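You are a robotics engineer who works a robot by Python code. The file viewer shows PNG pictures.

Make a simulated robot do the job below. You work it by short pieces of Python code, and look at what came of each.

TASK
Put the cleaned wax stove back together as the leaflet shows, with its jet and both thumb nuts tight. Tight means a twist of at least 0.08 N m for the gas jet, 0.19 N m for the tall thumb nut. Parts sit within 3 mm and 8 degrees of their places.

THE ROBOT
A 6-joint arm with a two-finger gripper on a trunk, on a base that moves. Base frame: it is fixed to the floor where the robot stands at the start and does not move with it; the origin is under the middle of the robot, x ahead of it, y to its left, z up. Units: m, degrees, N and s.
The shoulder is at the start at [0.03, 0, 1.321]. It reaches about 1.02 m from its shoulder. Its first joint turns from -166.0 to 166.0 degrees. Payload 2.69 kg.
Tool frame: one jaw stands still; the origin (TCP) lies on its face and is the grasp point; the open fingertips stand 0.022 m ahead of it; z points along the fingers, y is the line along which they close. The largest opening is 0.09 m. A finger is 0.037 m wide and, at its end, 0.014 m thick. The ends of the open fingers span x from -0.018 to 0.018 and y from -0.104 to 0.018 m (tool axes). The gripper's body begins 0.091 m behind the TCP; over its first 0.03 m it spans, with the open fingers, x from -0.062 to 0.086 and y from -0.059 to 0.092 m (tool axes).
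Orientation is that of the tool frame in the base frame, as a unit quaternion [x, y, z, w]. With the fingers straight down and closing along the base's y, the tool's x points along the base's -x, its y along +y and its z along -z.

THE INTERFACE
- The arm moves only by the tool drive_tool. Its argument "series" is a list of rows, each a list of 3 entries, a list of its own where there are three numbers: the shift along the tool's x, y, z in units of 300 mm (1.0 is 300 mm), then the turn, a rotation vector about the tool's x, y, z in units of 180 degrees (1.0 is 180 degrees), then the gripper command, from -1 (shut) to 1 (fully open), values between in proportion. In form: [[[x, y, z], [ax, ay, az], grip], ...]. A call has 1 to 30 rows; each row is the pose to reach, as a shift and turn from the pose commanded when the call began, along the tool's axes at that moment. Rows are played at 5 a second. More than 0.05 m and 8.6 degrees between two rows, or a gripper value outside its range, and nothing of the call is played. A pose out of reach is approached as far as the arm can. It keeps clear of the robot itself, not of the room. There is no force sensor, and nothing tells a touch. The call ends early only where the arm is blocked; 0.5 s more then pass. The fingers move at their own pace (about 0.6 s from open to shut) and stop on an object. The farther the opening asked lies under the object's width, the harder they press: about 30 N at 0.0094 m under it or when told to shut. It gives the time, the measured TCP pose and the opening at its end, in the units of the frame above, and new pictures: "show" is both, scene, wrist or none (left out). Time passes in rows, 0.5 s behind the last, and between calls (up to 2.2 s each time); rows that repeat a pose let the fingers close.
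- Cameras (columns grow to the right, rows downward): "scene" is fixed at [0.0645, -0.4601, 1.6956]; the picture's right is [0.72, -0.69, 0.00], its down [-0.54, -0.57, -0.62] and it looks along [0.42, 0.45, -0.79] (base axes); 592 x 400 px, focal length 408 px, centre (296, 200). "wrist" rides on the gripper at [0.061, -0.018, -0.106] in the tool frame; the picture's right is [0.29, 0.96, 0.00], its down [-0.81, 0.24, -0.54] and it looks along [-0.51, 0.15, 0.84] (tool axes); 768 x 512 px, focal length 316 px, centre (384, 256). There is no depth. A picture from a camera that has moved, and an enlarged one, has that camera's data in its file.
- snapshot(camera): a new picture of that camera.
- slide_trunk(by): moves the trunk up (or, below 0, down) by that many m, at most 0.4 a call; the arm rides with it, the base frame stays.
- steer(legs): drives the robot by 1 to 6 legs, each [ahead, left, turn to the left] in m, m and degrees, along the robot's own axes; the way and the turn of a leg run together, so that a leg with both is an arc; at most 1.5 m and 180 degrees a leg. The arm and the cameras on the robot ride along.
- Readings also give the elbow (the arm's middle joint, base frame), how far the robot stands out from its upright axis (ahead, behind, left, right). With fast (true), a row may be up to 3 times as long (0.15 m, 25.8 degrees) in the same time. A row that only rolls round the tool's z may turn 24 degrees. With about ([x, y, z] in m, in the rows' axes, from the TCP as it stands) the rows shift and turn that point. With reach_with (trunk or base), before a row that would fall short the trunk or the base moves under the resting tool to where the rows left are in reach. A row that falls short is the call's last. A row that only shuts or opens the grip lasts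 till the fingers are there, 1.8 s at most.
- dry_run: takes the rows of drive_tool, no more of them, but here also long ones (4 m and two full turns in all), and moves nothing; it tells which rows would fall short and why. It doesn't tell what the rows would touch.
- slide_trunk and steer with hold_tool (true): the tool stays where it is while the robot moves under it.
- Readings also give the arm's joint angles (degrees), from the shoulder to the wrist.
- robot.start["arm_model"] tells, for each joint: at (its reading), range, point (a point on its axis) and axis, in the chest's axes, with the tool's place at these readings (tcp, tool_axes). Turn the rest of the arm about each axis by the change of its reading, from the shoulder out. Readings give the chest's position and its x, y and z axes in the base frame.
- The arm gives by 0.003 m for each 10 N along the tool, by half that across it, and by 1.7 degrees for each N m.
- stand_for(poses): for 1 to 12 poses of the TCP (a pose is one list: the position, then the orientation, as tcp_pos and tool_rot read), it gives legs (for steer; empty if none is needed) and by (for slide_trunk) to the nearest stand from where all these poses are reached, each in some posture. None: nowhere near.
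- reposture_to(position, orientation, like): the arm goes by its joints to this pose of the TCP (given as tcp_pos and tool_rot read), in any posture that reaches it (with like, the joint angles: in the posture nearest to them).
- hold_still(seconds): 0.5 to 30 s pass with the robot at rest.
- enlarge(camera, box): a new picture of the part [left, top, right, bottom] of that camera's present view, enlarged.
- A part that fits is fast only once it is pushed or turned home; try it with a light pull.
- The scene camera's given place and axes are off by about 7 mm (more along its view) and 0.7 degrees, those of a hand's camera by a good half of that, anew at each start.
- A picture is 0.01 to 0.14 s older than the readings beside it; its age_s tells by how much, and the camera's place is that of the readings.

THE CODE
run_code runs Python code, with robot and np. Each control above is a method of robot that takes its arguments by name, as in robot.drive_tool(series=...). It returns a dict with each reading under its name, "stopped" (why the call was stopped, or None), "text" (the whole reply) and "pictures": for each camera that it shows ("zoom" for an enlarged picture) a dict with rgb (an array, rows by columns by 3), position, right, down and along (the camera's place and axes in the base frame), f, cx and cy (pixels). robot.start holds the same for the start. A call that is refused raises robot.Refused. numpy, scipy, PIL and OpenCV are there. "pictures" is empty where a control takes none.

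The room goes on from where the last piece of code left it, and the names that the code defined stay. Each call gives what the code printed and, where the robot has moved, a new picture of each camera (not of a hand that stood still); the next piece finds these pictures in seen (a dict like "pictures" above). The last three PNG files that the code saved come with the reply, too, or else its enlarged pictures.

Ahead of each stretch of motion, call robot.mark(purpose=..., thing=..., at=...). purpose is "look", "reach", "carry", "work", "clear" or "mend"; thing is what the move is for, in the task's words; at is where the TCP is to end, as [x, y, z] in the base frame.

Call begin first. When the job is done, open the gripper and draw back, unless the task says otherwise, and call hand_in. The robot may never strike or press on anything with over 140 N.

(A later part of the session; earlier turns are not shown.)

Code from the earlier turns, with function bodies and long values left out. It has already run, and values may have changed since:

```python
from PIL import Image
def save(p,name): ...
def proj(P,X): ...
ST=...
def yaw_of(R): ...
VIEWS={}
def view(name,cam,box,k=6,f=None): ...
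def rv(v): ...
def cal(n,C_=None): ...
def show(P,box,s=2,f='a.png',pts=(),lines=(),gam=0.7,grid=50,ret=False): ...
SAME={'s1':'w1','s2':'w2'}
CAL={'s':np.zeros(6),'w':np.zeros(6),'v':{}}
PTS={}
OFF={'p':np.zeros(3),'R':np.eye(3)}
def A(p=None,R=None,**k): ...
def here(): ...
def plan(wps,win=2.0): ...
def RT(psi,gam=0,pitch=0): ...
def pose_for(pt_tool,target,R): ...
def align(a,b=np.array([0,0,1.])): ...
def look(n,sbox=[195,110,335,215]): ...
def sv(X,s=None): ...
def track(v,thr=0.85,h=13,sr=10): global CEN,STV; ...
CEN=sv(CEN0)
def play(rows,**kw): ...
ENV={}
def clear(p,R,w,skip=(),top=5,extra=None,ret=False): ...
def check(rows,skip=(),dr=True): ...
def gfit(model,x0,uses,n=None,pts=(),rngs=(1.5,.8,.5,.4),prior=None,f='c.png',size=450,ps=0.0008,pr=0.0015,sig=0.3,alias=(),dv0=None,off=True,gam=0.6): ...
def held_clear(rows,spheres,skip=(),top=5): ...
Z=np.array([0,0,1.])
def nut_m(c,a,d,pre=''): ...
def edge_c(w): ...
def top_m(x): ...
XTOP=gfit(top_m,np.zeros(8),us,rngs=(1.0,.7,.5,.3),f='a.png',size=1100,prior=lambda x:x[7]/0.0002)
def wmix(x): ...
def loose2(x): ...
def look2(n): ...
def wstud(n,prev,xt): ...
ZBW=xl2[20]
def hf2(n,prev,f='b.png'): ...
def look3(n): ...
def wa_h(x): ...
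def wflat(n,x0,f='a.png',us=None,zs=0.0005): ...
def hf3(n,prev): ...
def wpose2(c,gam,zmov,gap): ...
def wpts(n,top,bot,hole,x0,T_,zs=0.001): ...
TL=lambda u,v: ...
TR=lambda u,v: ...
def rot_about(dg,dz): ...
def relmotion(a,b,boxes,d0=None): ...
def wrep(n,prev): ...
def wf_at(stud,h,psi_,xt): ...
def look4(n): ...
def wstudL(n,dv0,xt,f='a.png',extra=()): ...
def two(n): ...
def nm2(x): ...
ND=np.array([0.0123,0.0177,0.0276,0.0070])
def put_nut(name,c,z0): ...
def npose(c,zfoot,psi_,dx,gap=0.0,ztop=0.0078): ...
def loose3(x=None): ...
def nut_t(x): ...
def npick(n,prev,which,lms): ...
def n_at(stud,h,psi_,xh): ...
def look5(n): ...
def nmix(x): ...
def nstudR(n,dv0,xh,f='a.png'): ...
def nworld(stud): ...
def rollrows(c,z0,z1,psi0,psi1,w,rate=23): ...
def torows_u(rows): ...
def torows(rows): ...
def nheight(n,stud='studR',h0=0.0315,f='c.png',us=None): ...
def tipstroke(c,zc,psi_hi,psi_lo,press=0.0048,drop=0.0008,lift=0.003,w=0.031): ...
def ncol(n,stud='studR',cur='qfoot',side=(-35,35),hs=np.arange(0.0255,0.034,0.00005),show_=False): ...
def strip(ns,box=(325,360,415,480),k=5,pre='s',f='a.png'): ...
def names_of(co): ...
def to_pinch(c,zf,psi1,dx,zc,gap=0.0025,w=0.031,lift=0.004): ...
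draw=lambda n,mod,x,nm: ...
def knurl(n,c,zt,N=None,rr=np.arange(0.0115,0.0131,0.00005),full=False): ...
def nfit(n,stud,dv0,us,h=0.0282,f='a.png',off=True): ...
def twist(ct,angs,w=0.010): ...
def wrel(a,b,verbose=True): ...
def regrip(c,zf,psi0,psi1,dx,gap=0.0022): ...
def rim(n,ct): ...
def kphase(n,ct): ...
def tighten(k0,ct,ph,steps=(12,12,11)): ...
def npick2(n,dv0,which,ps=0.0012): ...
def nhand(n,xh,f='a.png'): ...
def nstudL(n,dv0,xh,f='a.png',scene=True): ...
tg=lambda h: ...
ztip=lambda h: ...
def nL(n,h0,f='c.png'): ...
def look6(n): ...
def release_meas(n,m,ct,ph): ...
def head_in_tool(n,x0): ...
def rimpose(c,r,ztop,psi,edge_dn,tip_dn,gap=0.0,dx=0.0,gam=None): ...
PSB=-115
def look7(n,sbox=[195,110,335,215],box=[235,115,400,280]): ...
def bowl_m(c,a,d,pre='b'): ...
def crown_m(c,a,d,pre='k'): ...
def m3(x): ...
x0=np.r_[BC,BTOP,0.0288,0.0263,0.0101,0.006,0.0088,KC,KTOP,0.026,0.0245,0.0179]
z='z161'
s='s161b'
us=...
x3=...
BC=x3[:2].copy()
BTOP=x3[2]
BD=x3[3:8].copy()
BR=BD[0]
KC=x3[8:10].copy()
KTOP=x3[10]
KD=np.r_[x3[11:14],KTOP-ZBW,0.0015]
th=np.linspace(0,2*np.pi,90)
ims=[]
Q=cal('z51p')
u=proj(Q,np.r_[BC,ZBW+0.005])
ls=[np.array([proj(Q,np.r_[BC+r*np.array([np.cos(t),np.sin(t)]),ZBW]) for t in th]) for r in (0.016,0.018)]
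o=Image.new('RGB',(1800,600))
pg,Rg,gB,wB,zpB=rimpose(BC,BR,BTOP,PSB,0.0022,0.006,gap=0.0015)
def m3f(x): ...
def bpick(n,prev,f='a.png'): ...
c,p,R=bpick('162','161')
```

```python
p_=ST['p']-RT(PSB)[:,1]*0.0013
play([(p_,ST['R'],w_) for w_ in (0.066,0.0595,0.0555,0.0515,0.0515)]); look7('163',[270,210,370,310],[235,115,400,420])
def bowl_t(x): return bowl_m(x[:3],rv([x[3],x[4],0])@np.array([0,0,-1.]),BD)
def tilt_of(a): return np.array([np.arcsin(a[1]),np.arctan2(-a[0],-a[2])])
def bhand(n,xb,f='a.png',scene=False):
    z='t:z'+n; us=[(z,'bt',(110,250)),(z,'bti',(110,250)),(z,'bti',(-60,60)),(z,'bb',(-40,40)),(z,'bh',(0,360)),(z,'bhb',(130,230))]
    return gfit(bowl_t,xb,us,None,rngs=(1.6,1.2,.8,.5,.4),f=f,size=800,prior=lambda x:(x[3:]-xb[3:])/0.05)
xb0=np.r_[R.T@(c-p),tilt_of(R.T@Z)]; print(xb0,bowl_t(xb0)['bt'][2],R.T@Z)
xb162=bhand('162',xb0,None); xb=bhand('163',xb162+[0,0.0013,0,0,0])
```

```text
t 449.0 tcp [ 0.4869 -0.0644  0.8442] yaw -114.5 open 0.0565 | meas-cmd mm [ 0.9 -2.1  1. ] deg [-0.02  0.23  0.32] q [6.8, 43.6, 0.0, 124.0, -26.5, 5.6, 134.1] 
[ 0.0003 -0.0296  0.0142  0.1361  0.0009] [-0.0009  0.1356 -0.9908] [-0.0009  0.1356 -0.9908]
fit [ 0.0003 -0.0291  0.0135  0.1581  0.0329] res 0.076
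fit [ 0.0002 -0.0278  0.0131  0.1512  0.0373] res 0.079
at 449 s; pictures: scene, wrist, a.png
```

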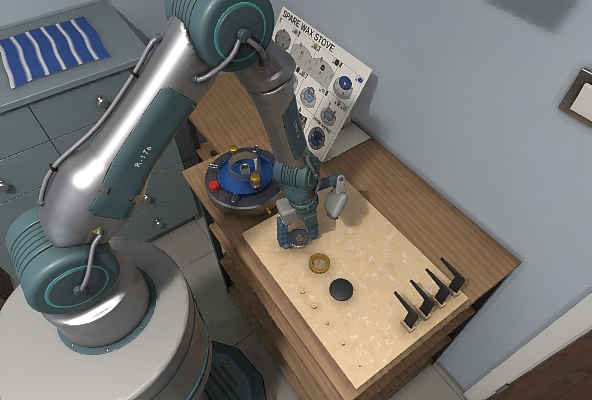

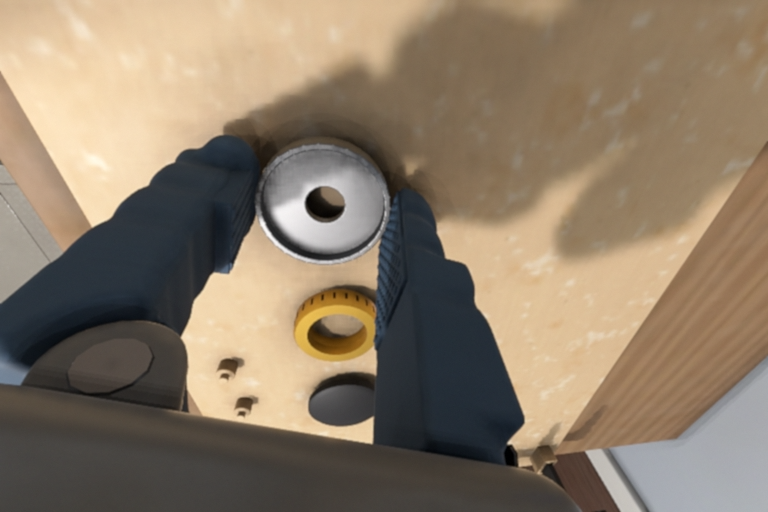

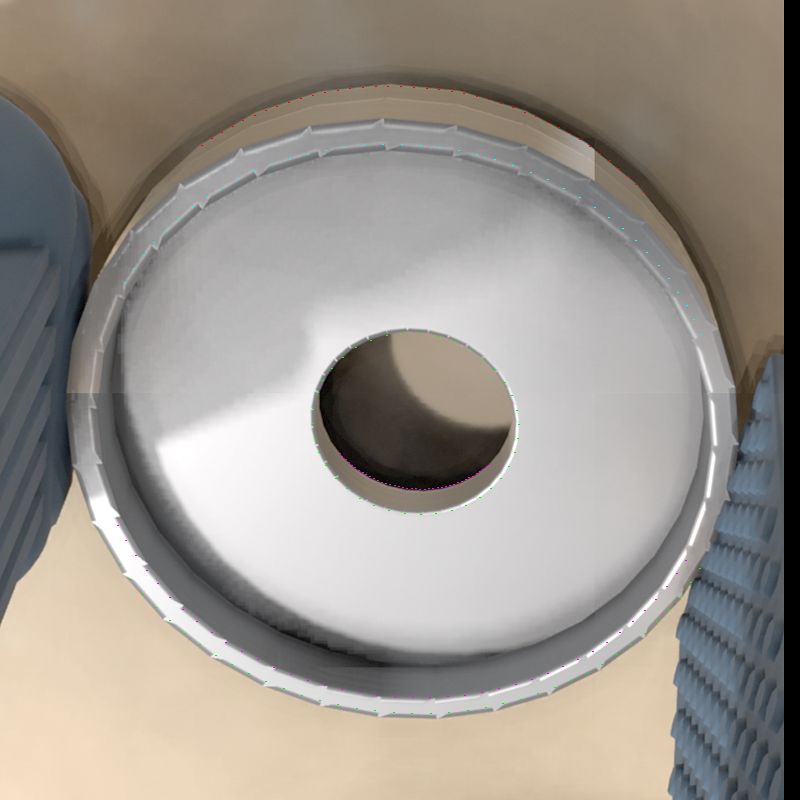

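```python
BIAS=xb162-xb0; xbh=xb-BIAS; print(xbh); ENV.pop('bowl',None)
def b_at(h,xh_,psi_=PSB,off=(0,0)):
    a=rv([xh_[3],xh_[4],0])@np.array([0,0,-1.]); R=RT(psi_,gB); R=align(R@a)@R
    return pose_for(xh_[:3],np.r_[CEN[:2]+np.array(off),CEN[2]+h],R),R
pa,Ra=here(); w1=A(pa+[0,0,0.015],Ra,v=0.012)
OFF['p']=np.array([0.0003,-0.0006,0.0010]); OFF['R']=rv(np.radians([0,-0.1,0.15]))
ph_,Rh=b_at(0.064,xbh); ptop=ph_+[0,0,0.028]
rows=plan([w1,A(np.r_[pa[:2]+[0.003,0.035],0.915],Rh),A([ptop[0]-0.012,0.085,ptop[2]+0.003],Rh),A(ptop,Rh),A(ph_,Rh,v=0.012)],win=1.5)
check(rows); F=np.array([r_[0]+OFF['p']+OFF['R']@r_[1]@xbh[:3] for r_ in rows]); print(((F-CEN)*1e3).round(0).tolist())
tt=np.linspace(0,2*np.pi,24,endpoint=False); a_=rv([xbh[3],xbh[4],0]); SPB=np.array([[*(xbh[:3]+a_@np.array([r*np.cos(t),r*np.sin(t),h])),0.001] for t in tt for r,h in ((0.0278,0.009),(0.018,0.0168))]); held_clear(rows,SPB)
```

```text
[ 0.0002 -0.0283  0.0139  0.1292  0.0054]
12 rows; q min [-23.  31.   0. 114. -27.   6. 127.] max [  6.  43.   0. 125. -12.  28. 150.] end [-23.  38.   0. 114. -14.  25. 150.] max step [5. 4. 0. 3. 6. 4. 5.] err 0.0
path: ring/tip 5.0 @12.0  ignel/fixed 7.6 @12.0  ign/fixed 13.2 @12.0  table/edge 18.8 @0.2  tube/edge 24.6 @12.0  nutR/edge 27.0 @7.4  nutL/tip 32.1 @12.0
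every row is in reach
[[-28.0, -241.0, -12.0], [-27.0, -238.0, 2.0], [-26.0, -221.0, 31.0], [-23.0, -192.0, 58.0], [-19.0, -154.0, 74.0], [-14.0, -114.0, 87.0], [-9.0, -74.0, 94.0], [-4.0, -32.0, 93.0], [-1.0, -4.0, 88.0], [-0.0, 0.0, 78.0], [-0.0, 0.0, 68.0], [-0.0, 0.0, 64.0]]
held: ignel 5.7 @12.0  ign 8.4 @12.0  table 11.1 @0.2  tube 11.3 @12.0  ring 13.0 @12.0
at 449 s; pictures: scene, wrist
```

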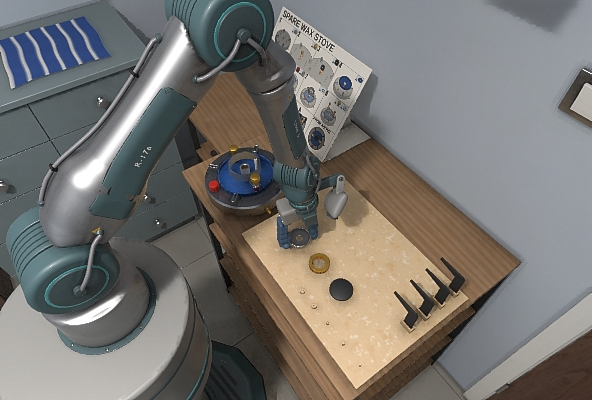

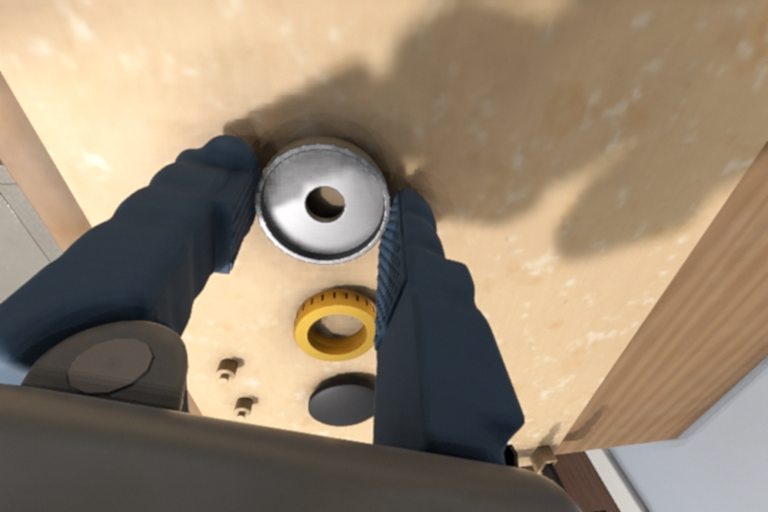

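```python
robot.mark(purpose='carry',thing='bowl',at=[float(v) for v in ph_-[0,0,0.003]])
play(rows); look7('164'); track('s164'); save(VIEWS['z164'],'b.png'); save(VIEWS['s164'],'c.png'); xb=bhand('164',xb); print(xb-BIAS)
```

```text
t 452.5 tcp [0.5132 0.1777 0.9226] yaw -115.0 open 0.0565 | meas-cmd mm [-0.6 -1.1 -0.4] deg [ 0.03 -0.16  0.09] q [-22.8, 37.4, 0.0, 114.1, -14.1, 24.2, 150.5] 
stove shift mm [ -9.66 -21.71] turn deg -3.84 22 feat, res 0.26
fit [ 0.     -0.0282  0.0142  0.1397 -0.0031] res 0.062
[ 0.0001 -0.0286  0.015   0.1177 -0.035 ]
at 452 s; pictures: scene, wrist, b.png, c.png, a.png
```

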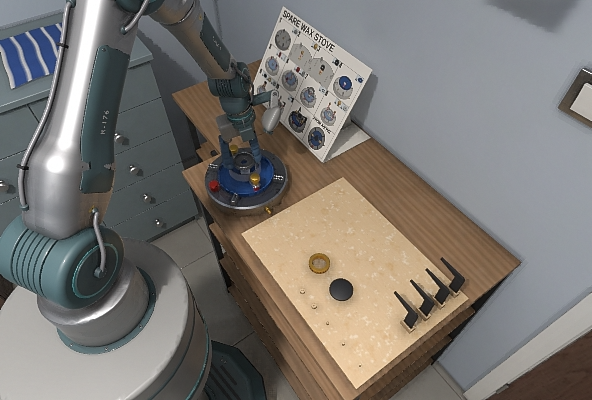

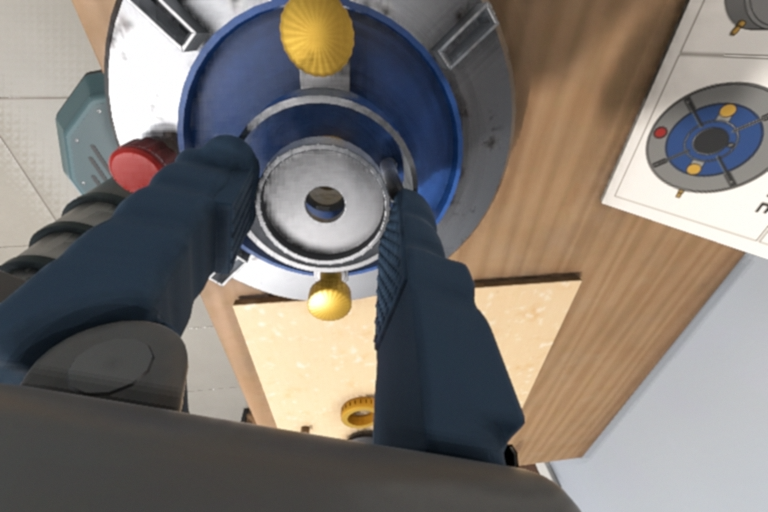

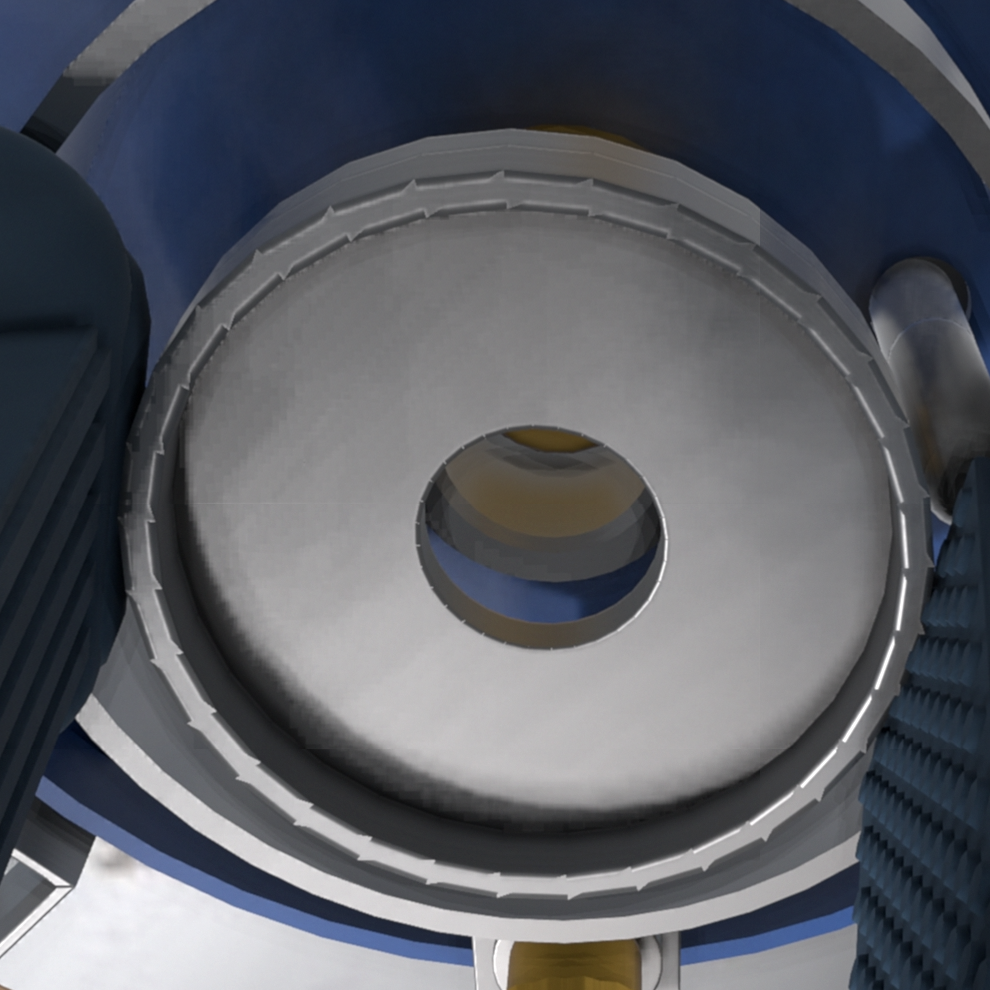

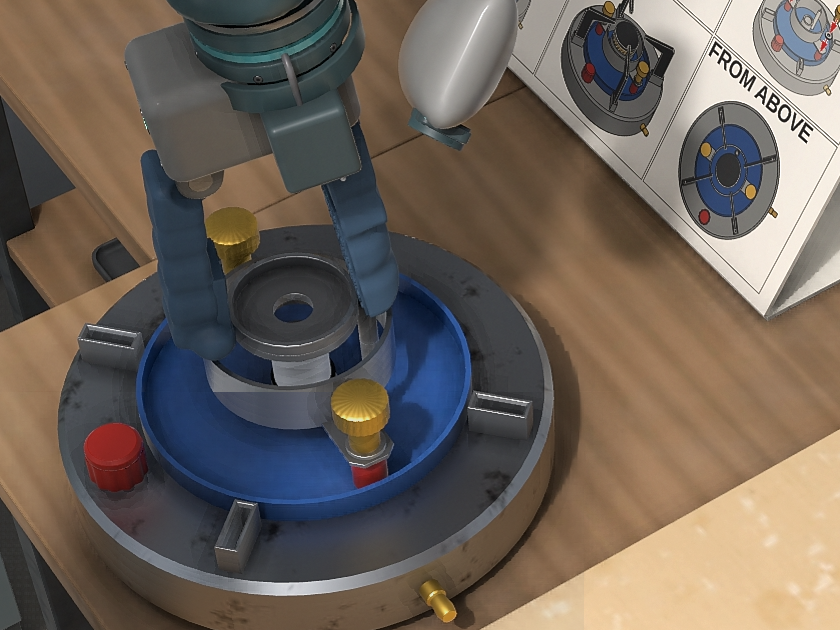

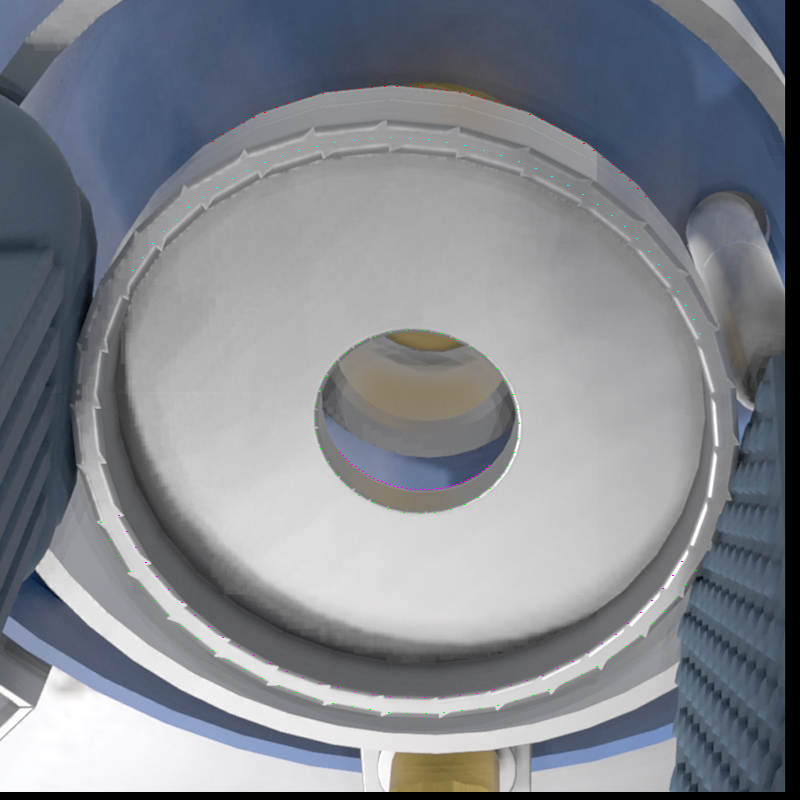

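```python
print(XTOP); m=top_m(XTOP); print((m['tbtop'][0]-CEN)*1e3,(m['shtop'][0]-CEN)*1e3)
def bhand(n,xb,f='a.png'):
    z='t:z'+n; us=[(z,'bt',(110,250)),(z,'bb',(-40,40)),(z,'bh',(0,360)),(z,'bhb',(130,230))]
    return gfit(bowl_t,xb,us,None,rngs=(1.0,.6,.4,.3),f=f,size=800,prior=lambda x:(x[3:]-xb[3:])/0.05)
for n_,x_ in (('162',xb0),('163',xbh),('164',xbh)): bhand(n_,x_,None)
def bmix(x):
    m=top_m(XTOP); m.update(bowl_t(x)); m.update(nut_m(np.r_[sv(PTS['studR'])[:2],CEN[2]+0.0280],Z,ND,'R')); m.update(nut_m(np.r_[sv(PTS['studL'])[:2],CEN[2]+0.0278],Z,ND,'L')); return m
def bover(n,dv0,xh_,f='a.png'):
    w='w'+n; z='t:z'+n; s='t:s'+n
    us=[(w,'shtop',(-45,65)),(w,'shtop',(160,215)),(w,'shtopi',(-45,65)),(w,'ttop',(-90,-30)),(w,'ttop',(30,100)),(w,'Rht',(100,260)),('z'+n,'tbtop',(145,215)),
        (z,'bt',(110,250)),(z,'bb',(-40,40)),(z,'bh',(0,360)),(z,'bhb',(130,230)),(s,'bt',(130,230)),(s,'bb',(-50,60)),(s,'bh',(0,360))]
    x=gfit(bmix,xh_,us,n,dv0=dv0,alias=['z'+n],rngs=(1.6,1.0,.6,.4,.4),f=f,size=480,ps=0.0015,pr=0.002,prior=lambda x:np.r_[(x[:3]-xh_[:3])/0.0003,(x[3:]-xh_[3:])/0.01])
    p,R=cal(w)['tool']; a=R@bowl_t(x)['bt'][2]; print('mouth - tube top',((p+R@x[:3]-a*0.0176-top_m(XTOP)['tbtop'][0])*1000).round(2),a.round(3),'rim +%.1f'%((p+R@x[:3]-CEN)[2]*1e3)); clear(p,R,0.0565,top=3); return x
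xb1=bover('164',[0.001,0.0006,0.0003,0,0,0],xbh)
```

```text
[-0.0001  0.0004  0.0016 -0.0001  0.0002 -0.0001  0.0002  0.    ]
[-0.1619 -0.4345 36.    ] [-0.2972  0.4385 50.2162]
fit [ 0.0003 -0.0296  0.0146  0.1333 -0.0102] res 0.025
fit [ 0.0001 -0.0282  0.0145  0.1297 -0.0097] res 0.023
fit [ 0.     -0.0283  0.0146  0.132  -0.0192] res 0.033
fit [-0.     -0.0282  0.0142  0.1281  0.0061] res 0.077 dv [0.63 0.65 0.83] [ 0.01 -0.14  0.05]
OFF [ 0.25  0.11 -0.19] [-0.02 -0.26  0.16]
mouth - tube top [0.06 0.71 8.79] [-0.004  0.     1.   ] rim +62.4
ring/edge 2.9  ignel/fixed 6.4  ign/fixed 12.1
at 452 s; pictures: a.png
```

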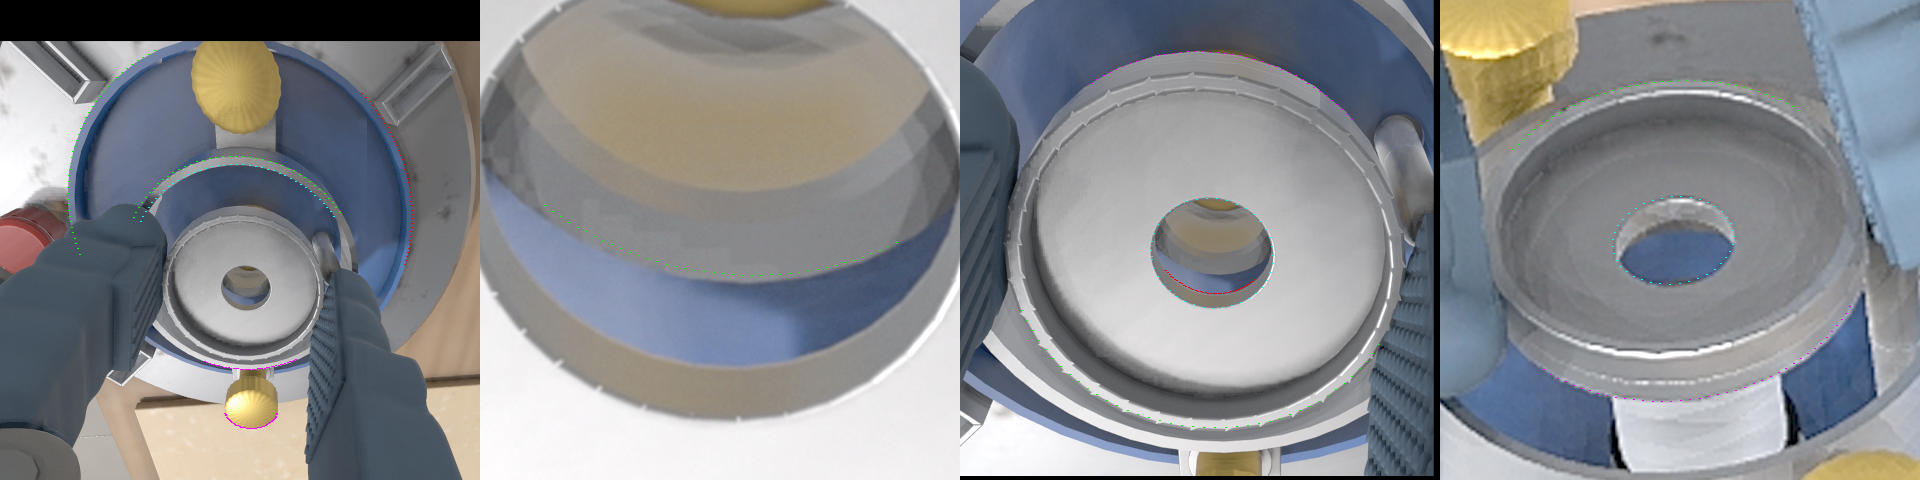

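```python
def bmix2(x):
    m=bmix(x[:5]); c=CEN+np.r_[x[5:7],0.036]
    m['T']=(c,0.0129,Z); m['Tc']=(c-[0,0,0.0009],0.0092,Z); m['Ts']=(None,c-[0,0,0.013],c-[0,0,0.006],0.0129)
    for k_ in ('shtop','shtopi'): m[k_]=(m[k_][0]+np.r_[x[7:9],0],)+tuple(m[k_][1:])
    return m
def bover2(n,dv0,x0,f='a.png'):
    w='w'+n; z='t:z'+n; s='t:s'+n
    us=[(w,'shtop',(-45,65)),(w,'shtop',(160,215)),(w,'shtopi',(-45,65)),(w,'Rht',(100,260)),(w,'Lht',(100,260)),('z'+n,'T',(140,220)),('z'+n,'Tc',(125,235)),('s'+n,'Ts','B'),('s'+n,'shtopi',(-60,20)),
        (z,'bt',(110,250)),(z,'bb',(-40,40)),(z,'bh',(0,360)),(z,'bhb',(130,230)),(s,'bt',(130,230)),(s,'bb',(-50,60)),(s,'bh',(0,360))]
    x=gfit(bmix2,x0,us,n,dv0=dv0,alias=['z'+n],rngs=(1.2,.8,.6,.4,.4),f=f,size=380,ps=0.0015,pr=0.002,prior=lambda x:np.r_[(x[:3]-xbh[:3])/0.0003,(x[3:5]-xbh[3:])/0.01,(x[5:]-x0[5:])/0.0005])
    p,R=cal(w)['tool']; a=R@bowl_t(x)['bt'][2]; e=p+R@x[:3]-a*0.0176-bmix2(x)['T'][0]; print('mouth - tube top',(e*1000).round(2),a.round(3),'rim +%.1f'%((p+R@x[:3]-CEN)[2]*1e3)); clear(p,R,0.0565,top=3); return x,e
xb2,e=bover2('164',CAL['v']['w164'],np.r_[xb1,-0.0002,-0.0004,0,0])
```

```text
fit [ 0.0001 -0.0282  0.014   0.1281  0.0106 -0.0006 -0.0009  0.0005 -0.0004] res 0.051 dv [0.71 0.25 0.69] [ 0.01 -0.01  0.01]
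OFF [ 0.33 -0.29 -0.34] [-0.02 -0.13  0.12]
mouth - tube top [0.57 0.93 8.93] [-0.004 -0.004  1.   ] rim +62.5
ring/edge 2.9  ignel/fixed 6.2  ign/fixed 11.9
at 452 s; pictures: a.png
```

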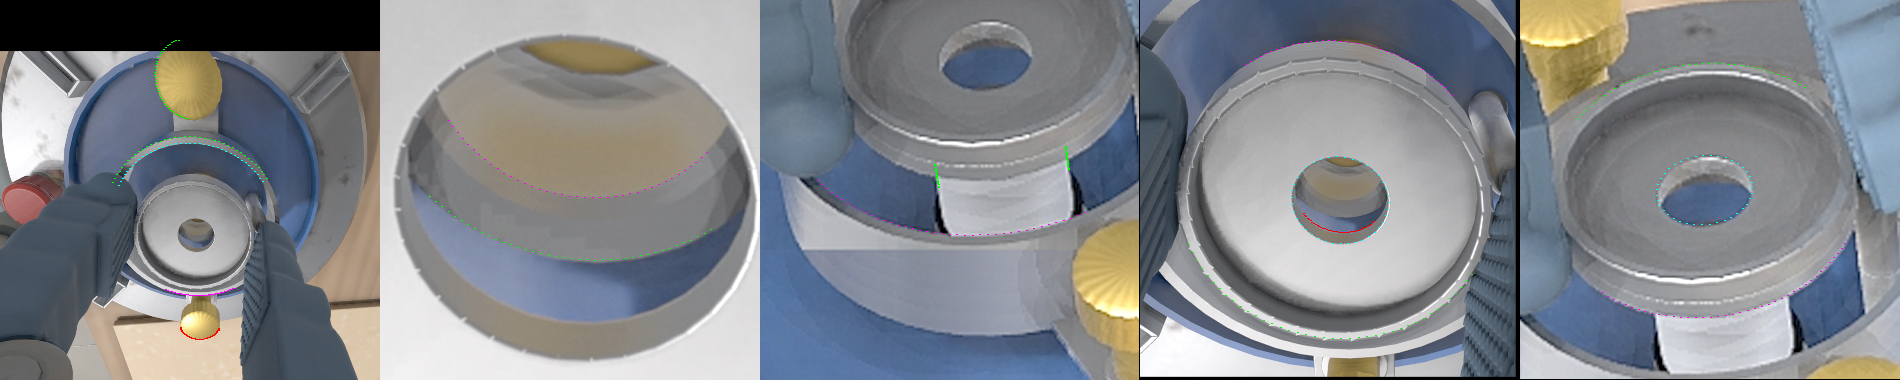

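```python
d=np.array([-0.0003,-0.0011,-0.002]); play([(ST['p']+d*0.6,ST['R'],0.0515),(ST['p']+d,ST['R'],0.0515)]); look7('165'); track('s165')
xb2,e=bover2('165',CAL['v']['w164'],xb2)
```

```text
t 453.2 tcp [0.5136 0.1763 0.9213] yaw -115.0 open 0.0565 | meas-cmd mm [ 0.1 -1.4  0.3] deg [ 0.03 -0.16  0.09] q [-22.7, 37.6, 0.0, 114.3, -14.3, 23.9, 150.6] 
stove shift mm [ -9.71 -21.7 ] turn deg -3.83 22 feat, res 0.26
fit [ 0.0001 -0.0282  0.014   0.1318  0.0081 -0.0004 -0.0011  0.0006 -0.0006] res 0.047 dv [-0.28  0.23 -0.64] [ 0.04 -0.03  0.  ]
OFF [-0.2  -0.5  -0.25] [ 0.07 -0.17  0.08]
mouth - tube top [-0.39 -0.15  7.03] [ 0.    -0.005  1.   ] rim +60.6
ring/edge 1.0  ignel/fixed 4.4  ign/fixed 10.0
at 453 s; pictures: scene, wrist, a.png
```

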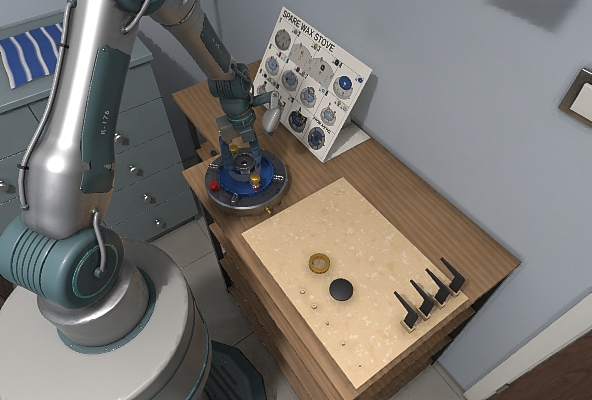

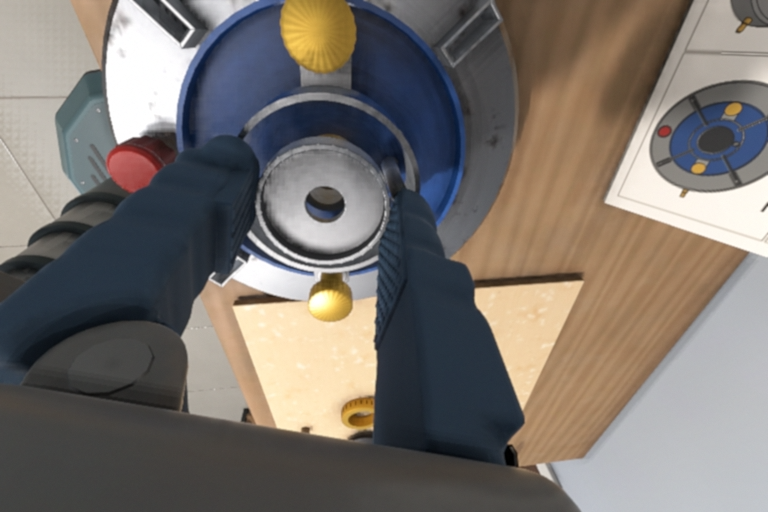

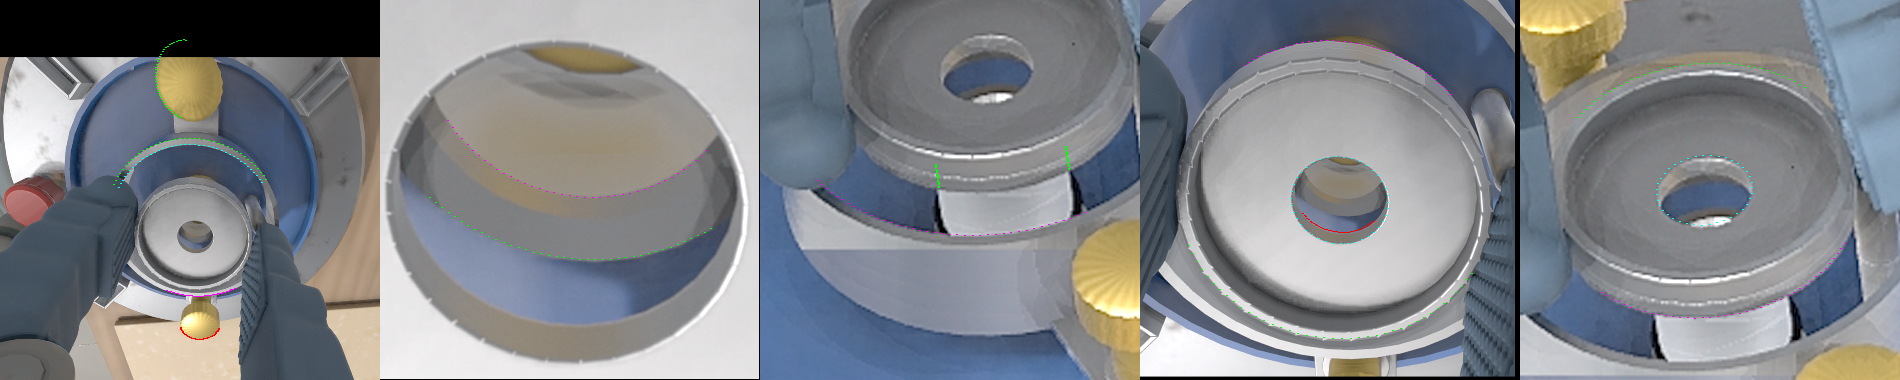

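```python
d=np.array([0.0007,0.0,-0.0003]); play([(ST['p']+d,ST['R'],0.0515)]); look7('166'); track('s166')
xb2,e=bover2('166',CAL['v']['w165'],np.r_[xb2[:5],-0.0005,-0.001,xb2[7:]])
```

```text
t 453.5 tcp [0.5136 0.1762 0.9215] yaw -115.0 open 0.0565 | meas-cmd mm [-0.6 -1.5  0.8] deg [ 0.03 -0.16  0.09] q [-22.7, 37.6, 0.0, 114.3, -14.3, 23.9, 150.6] 
stove shift mm [ -9.61 -21.72] turn deg -3.84 22 feat, res 0.22
fit [ 0.0001 -0.0282  0.0143  0.1341 -0.0093 -0.0006 -0.001   0.0005 -0.0005] res 0.047 dv [-0.3   0.26 -0.72] [-0.03  0.03  0.02]
OFF [-0.92 -0.57  0.17] [-0.   -0.11  0.1 ]
mouth - tube top [-0.5  -0.61  6.83] [0.01  0.011 1.   ] rim +60.4
ring/edge 1.1  ignel/fixed 4.5  ign/fixed 10.1
at 454 s; pictures: scene, wrist, a.png
```

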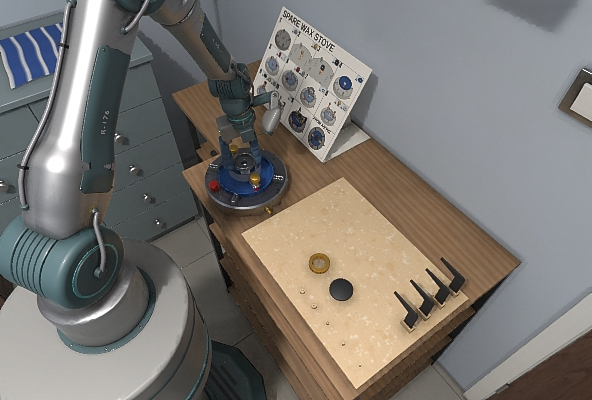

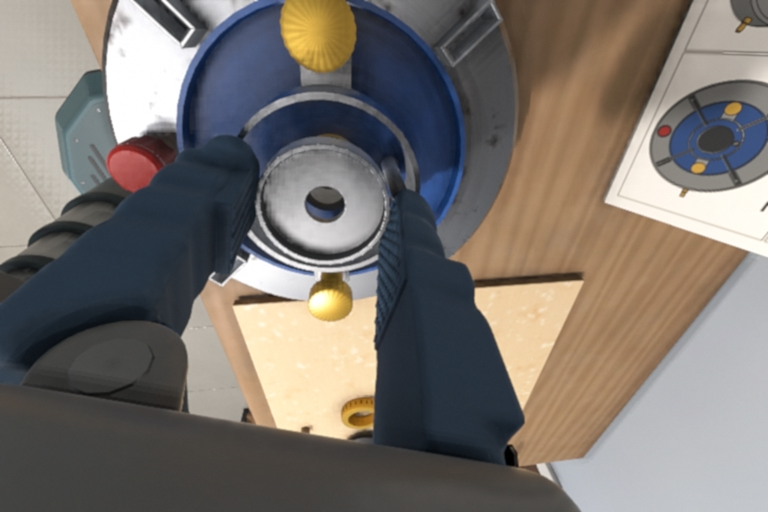

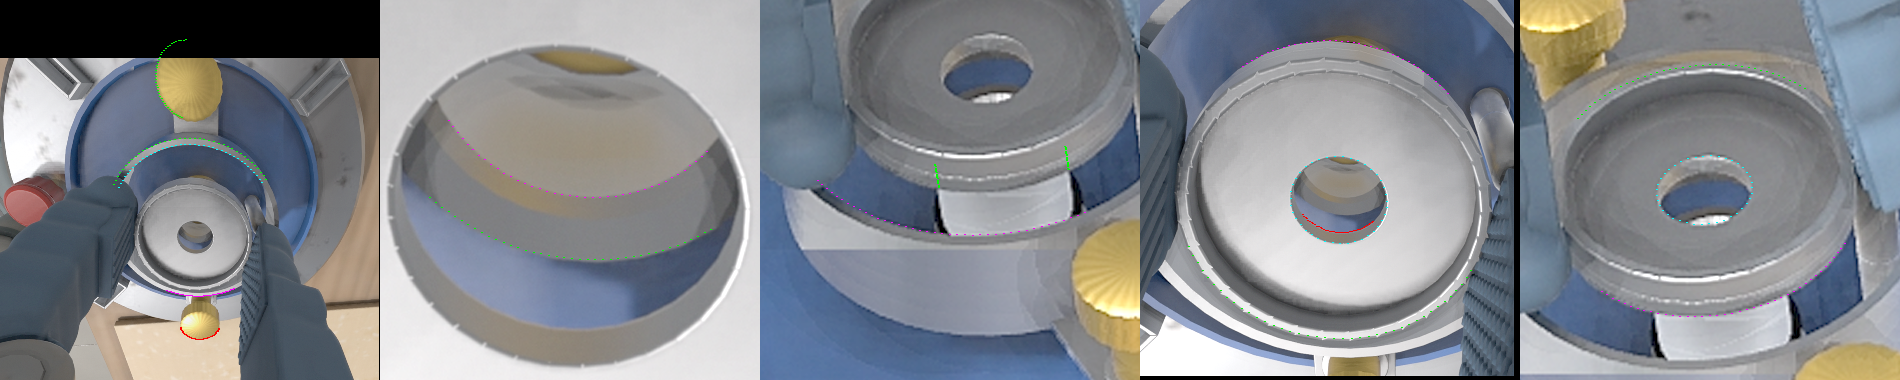

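```python
d=np.array([0.0008,0.0004,0.0]); play([(ST['p']+d,ST['R'],0.0515)]); look7('167'); track('s167'); wrel('w166','w167')
xb2,e=bover2('167',CAL['v']['w165'],np.r_[xbh,-0.0005,-0.001,xb2[7:]])
```

```text
t 454.0 tcp [0.5145 0.177  0.9233] yaw -115.0 open 0.0565 | meas-cmd mm [-0.5 -1.1  2.6] deg [ 0.03 -0.16  0.09] q [-22.6, 37.6, 0.0, 113.9, -14.1, 24.1, 150.4] 
stove shift mm [ -9.72 -21.72] turn deg -3.84 22 feat, res 0.23
92 pts res 0.37 shift in tool mm [ 1.05  1.91 -0.64] turn about tool axes deg [0.019 0.025 0.003]
fit [ 0.0001 -0.0282  0.0143  0.1345 -0.0037 -0.0006 -0.0009  0.0006 -0.0005] res 0.046 dv [ 0.42  0.51 -0.64] [-0.02  0.04 -0.  ]
OFF [ 0.21 -0.66  0.77] [-0.04 -0.11  0.09]
mouth - tube top [ 1.57 -0.28  7.51] [0.008 0.007 1.   ] rim +61.1
ring/edge 2.2  ignel/fixed 4.8  ign/fixed 10.7
at 454 s; pictures: scene, wrist, a.png
```

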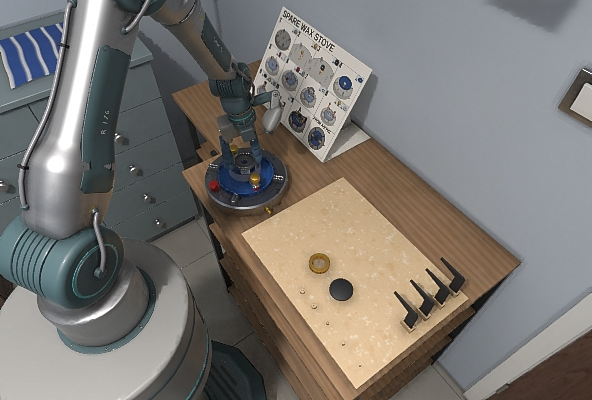

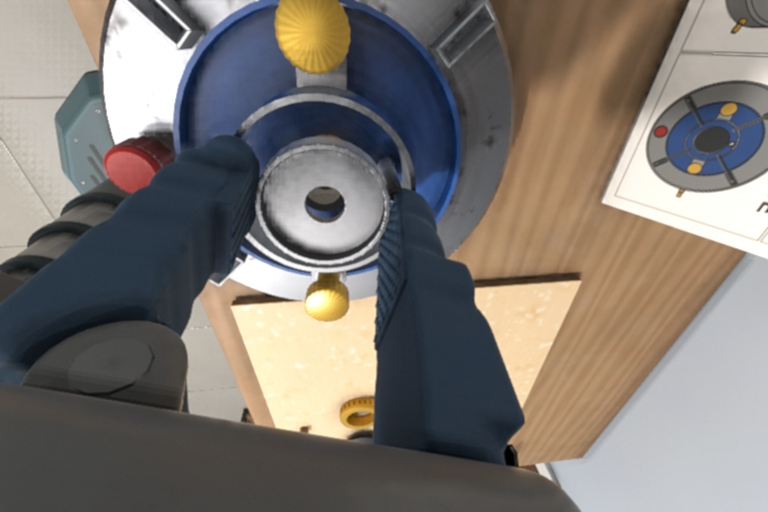

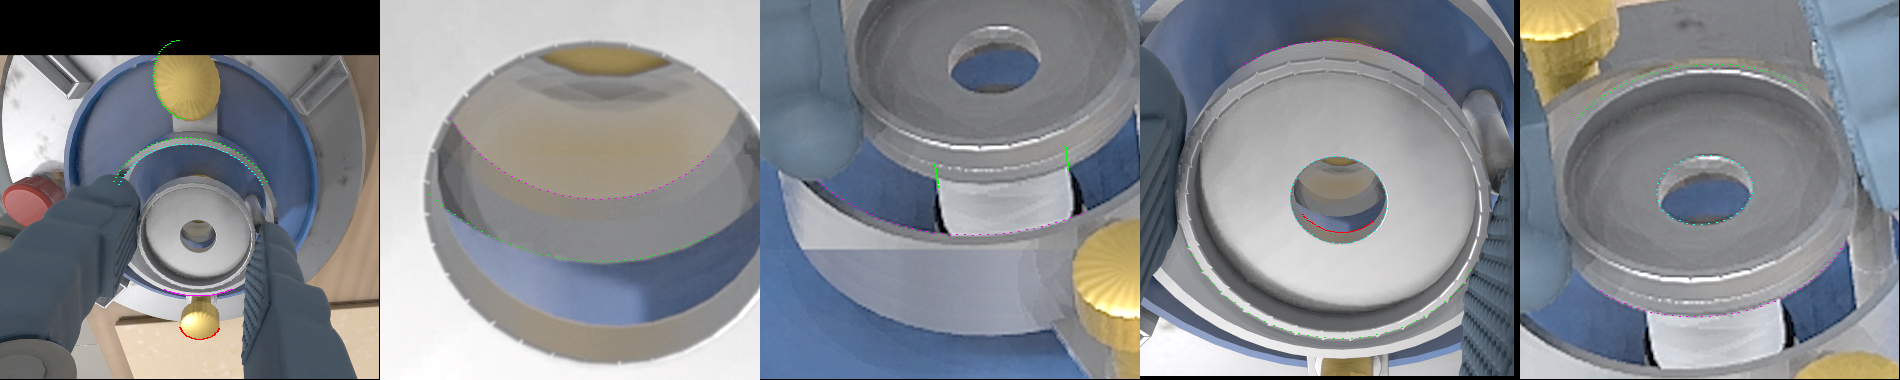

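```python
pt=ST['p']+np.array([-0.0012,0.0002,-0.0001]); u_=np.array([0.94,0.34,0])
play([(pt+u_*0.0035+[0,0,0.004],ST['R'],0.0515),(pt+u_*0.002+[0,0,0.0025],ST['R'],0.0515),(pt,ST['R'],0.0515)]); look7('168'); track('s168'); wrel('w166','w168')
xb2,e=bover2('168',CAL['v']['w167'],np.r_[xbh,-0.0005,-0.001,xb2[7:]])
```

```text
t 455.0 tcp [0.514  0.1751 0.9214] yaw -115.0 open 0.0565 | meas-cmd mm [ 0.2 -3.2  0.8] deg [ 0.02 -0.17  0.15] q [-22.7, 37.5, 0.0, 114.3, -14.2, 24.0, 150.5] 
stove shift mm [ -9.63 -21.72] turn deg -3.85 22 feat, res 0.23
94 pts res 0.21 shift in tool mm [-0.23  0.33 -0.77] turn about tool axes deg [-0.009 -0.018 -0.017]
fit [ 0.0001 -0.0282  0.0144  0.1333 -0.0122 -0.0006 -0.001   0.0005 -0.0005] res 0.046 dv [-0.15  1.32  0.68] [-0.05  0.04 -0.03]
OFF [-0.39 -1.44  0.94] [-0.05 -0.07  0.15]
mouth - tube top [-0.4  -0.99  7.48] [0.012 0.015 1.   ] rim +61.1
ring/edge 1.8  ignel/fixed 5.2  ign/fixed 10.7
at 455 s; pictures: scene, wrist, a.png
```

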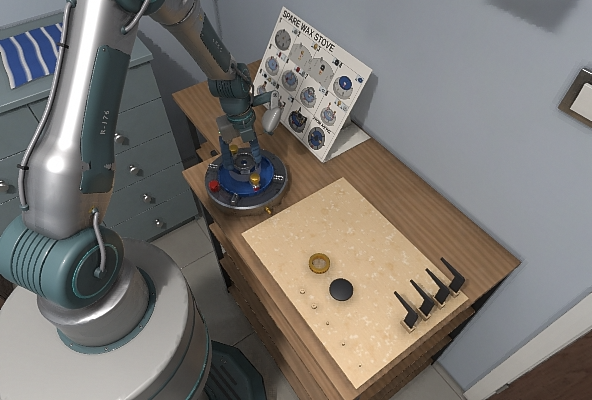

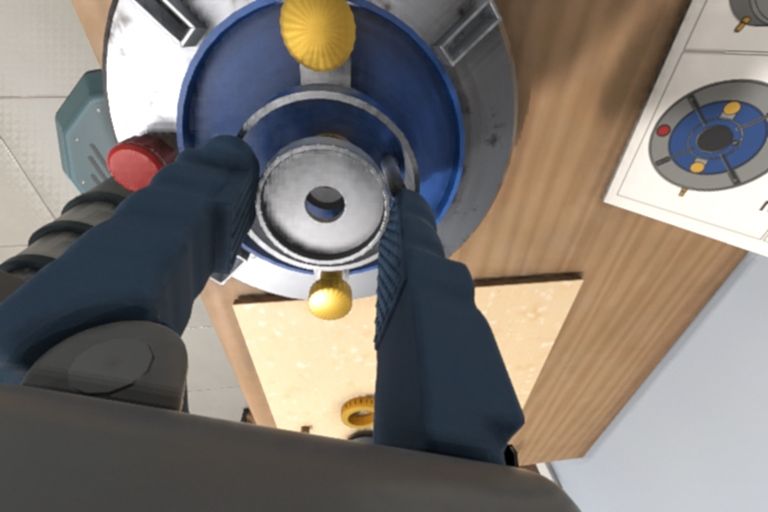

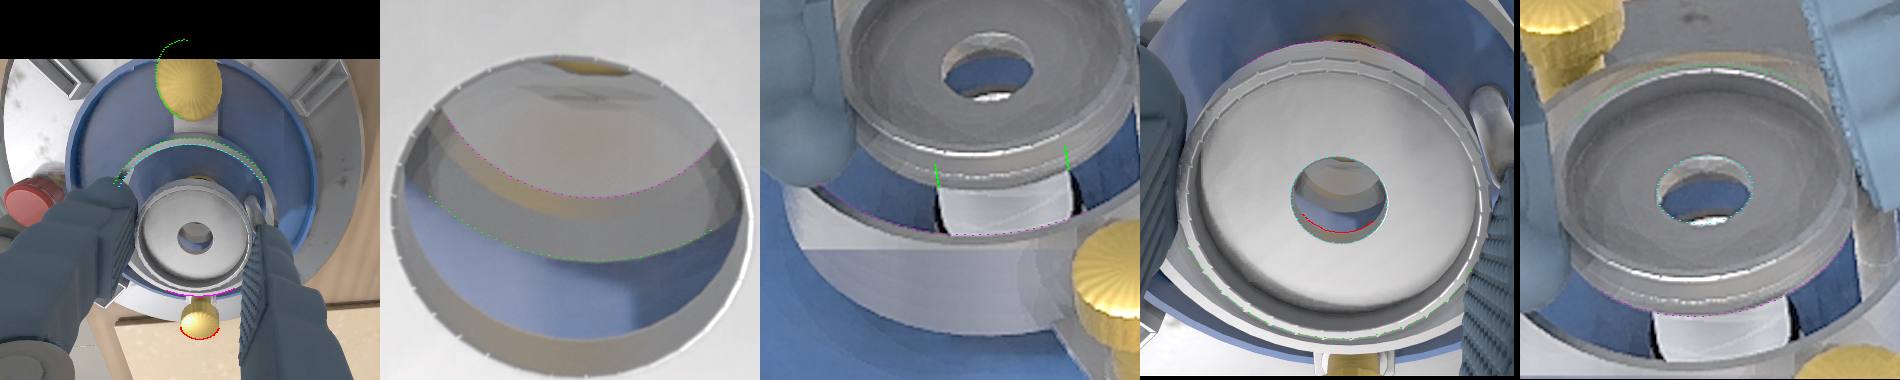

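```python
play([(ST['p'],ST['R']@rv([0,0,np.radians(1.8)]),0.0515)]); look7('169'); track('s169')
xb2,e=bover2('169',CAL['v']['w168'],np.r_[xbh,-0.0005,-0.001,xb2[7:]])
```

```text
t 455.7 tcp [0.5131 0.1757 0.9214] yaw -116.7 open 0.0565 | meas-cmd mm [-0.7 -2.6  0.8] deg [-0.12 -0.27  0.19] q [-22.7, 37.4, 0.0, 114.4, -14.3, 23.8, 152.3] 
stove shift mm [ -9.59 -21.71] turn deg -3.84 22 feat, res 0.24
fit [ 0.0001 -0.0282  0.014   0.1285  0.0108 -0.0007 -0.001   0.0005 -0.0005] res 0.051 dv [ 0.88  0.54 -0.15] [ 0.04 -0.01 -0.01]
OFF [ 0.03 -1.04  1.51] [-0.   -0.25  0.25]
mouth - tube top [0.76 0.58 8.36] [-0.008 -0.008  1.   ] rim +62.0
ring/edge 2.3  ignel/fixed 5.8  ign/fixed 11.4
at 456 s; pictures: scene, wrist, a.png
```

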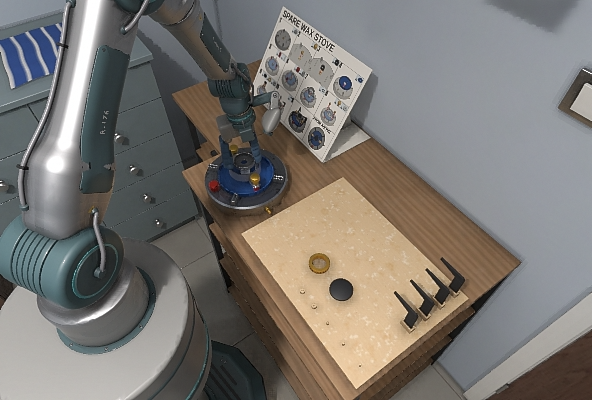

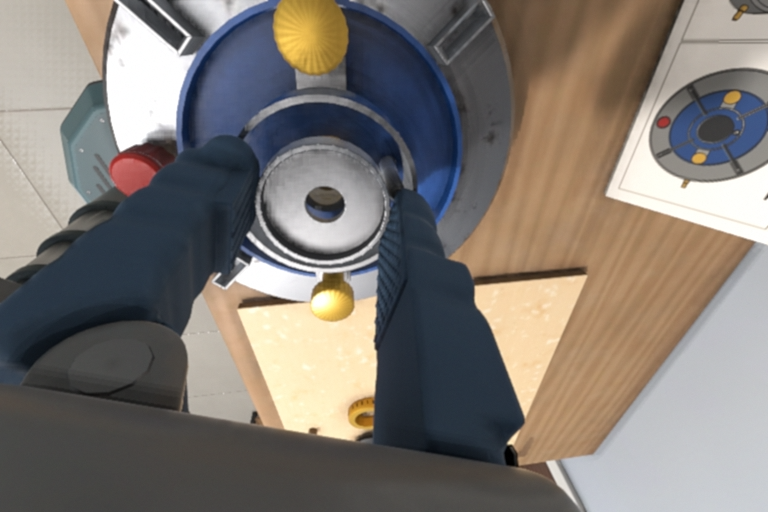

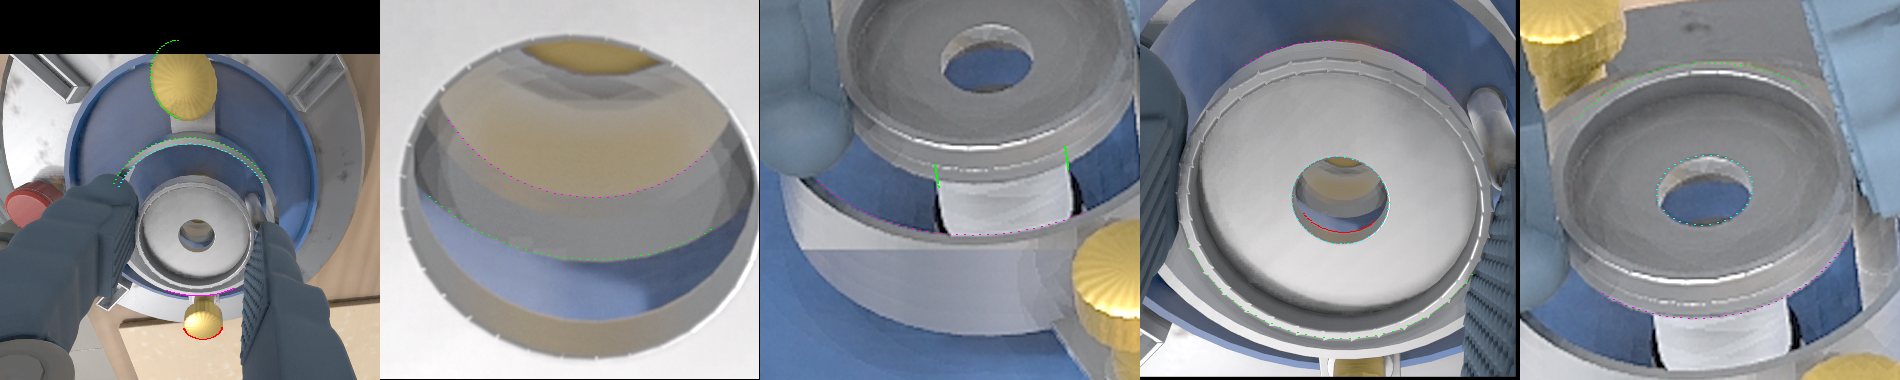

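```python
play([(ST['p'],ST['R'],w_) for w_ in (0.0548,0.0548,0.0595,0.0595)]); look7('170'); track('s170'); save(VIEWS['z170'],'a.png'); save(VIEWS['s170'],'b.png')
```

```text
t 457.0 tcp [0.5132 0.176  0.9221] yaw -116.6 open 0.0596 | meas-cmd mm [-0.6 -2.3  1.5] deg [-0.19 -0.17  0.29] q [-22.7, 37.5, 0.0, 114.3, -14.4, 23.9, 152.4] 
stove shift mm [ -9.73 -21.74] turn deg -3.87 21 feat, res 0.28
at 457 s; pictures: scene, wrist, a.png, b.png
```

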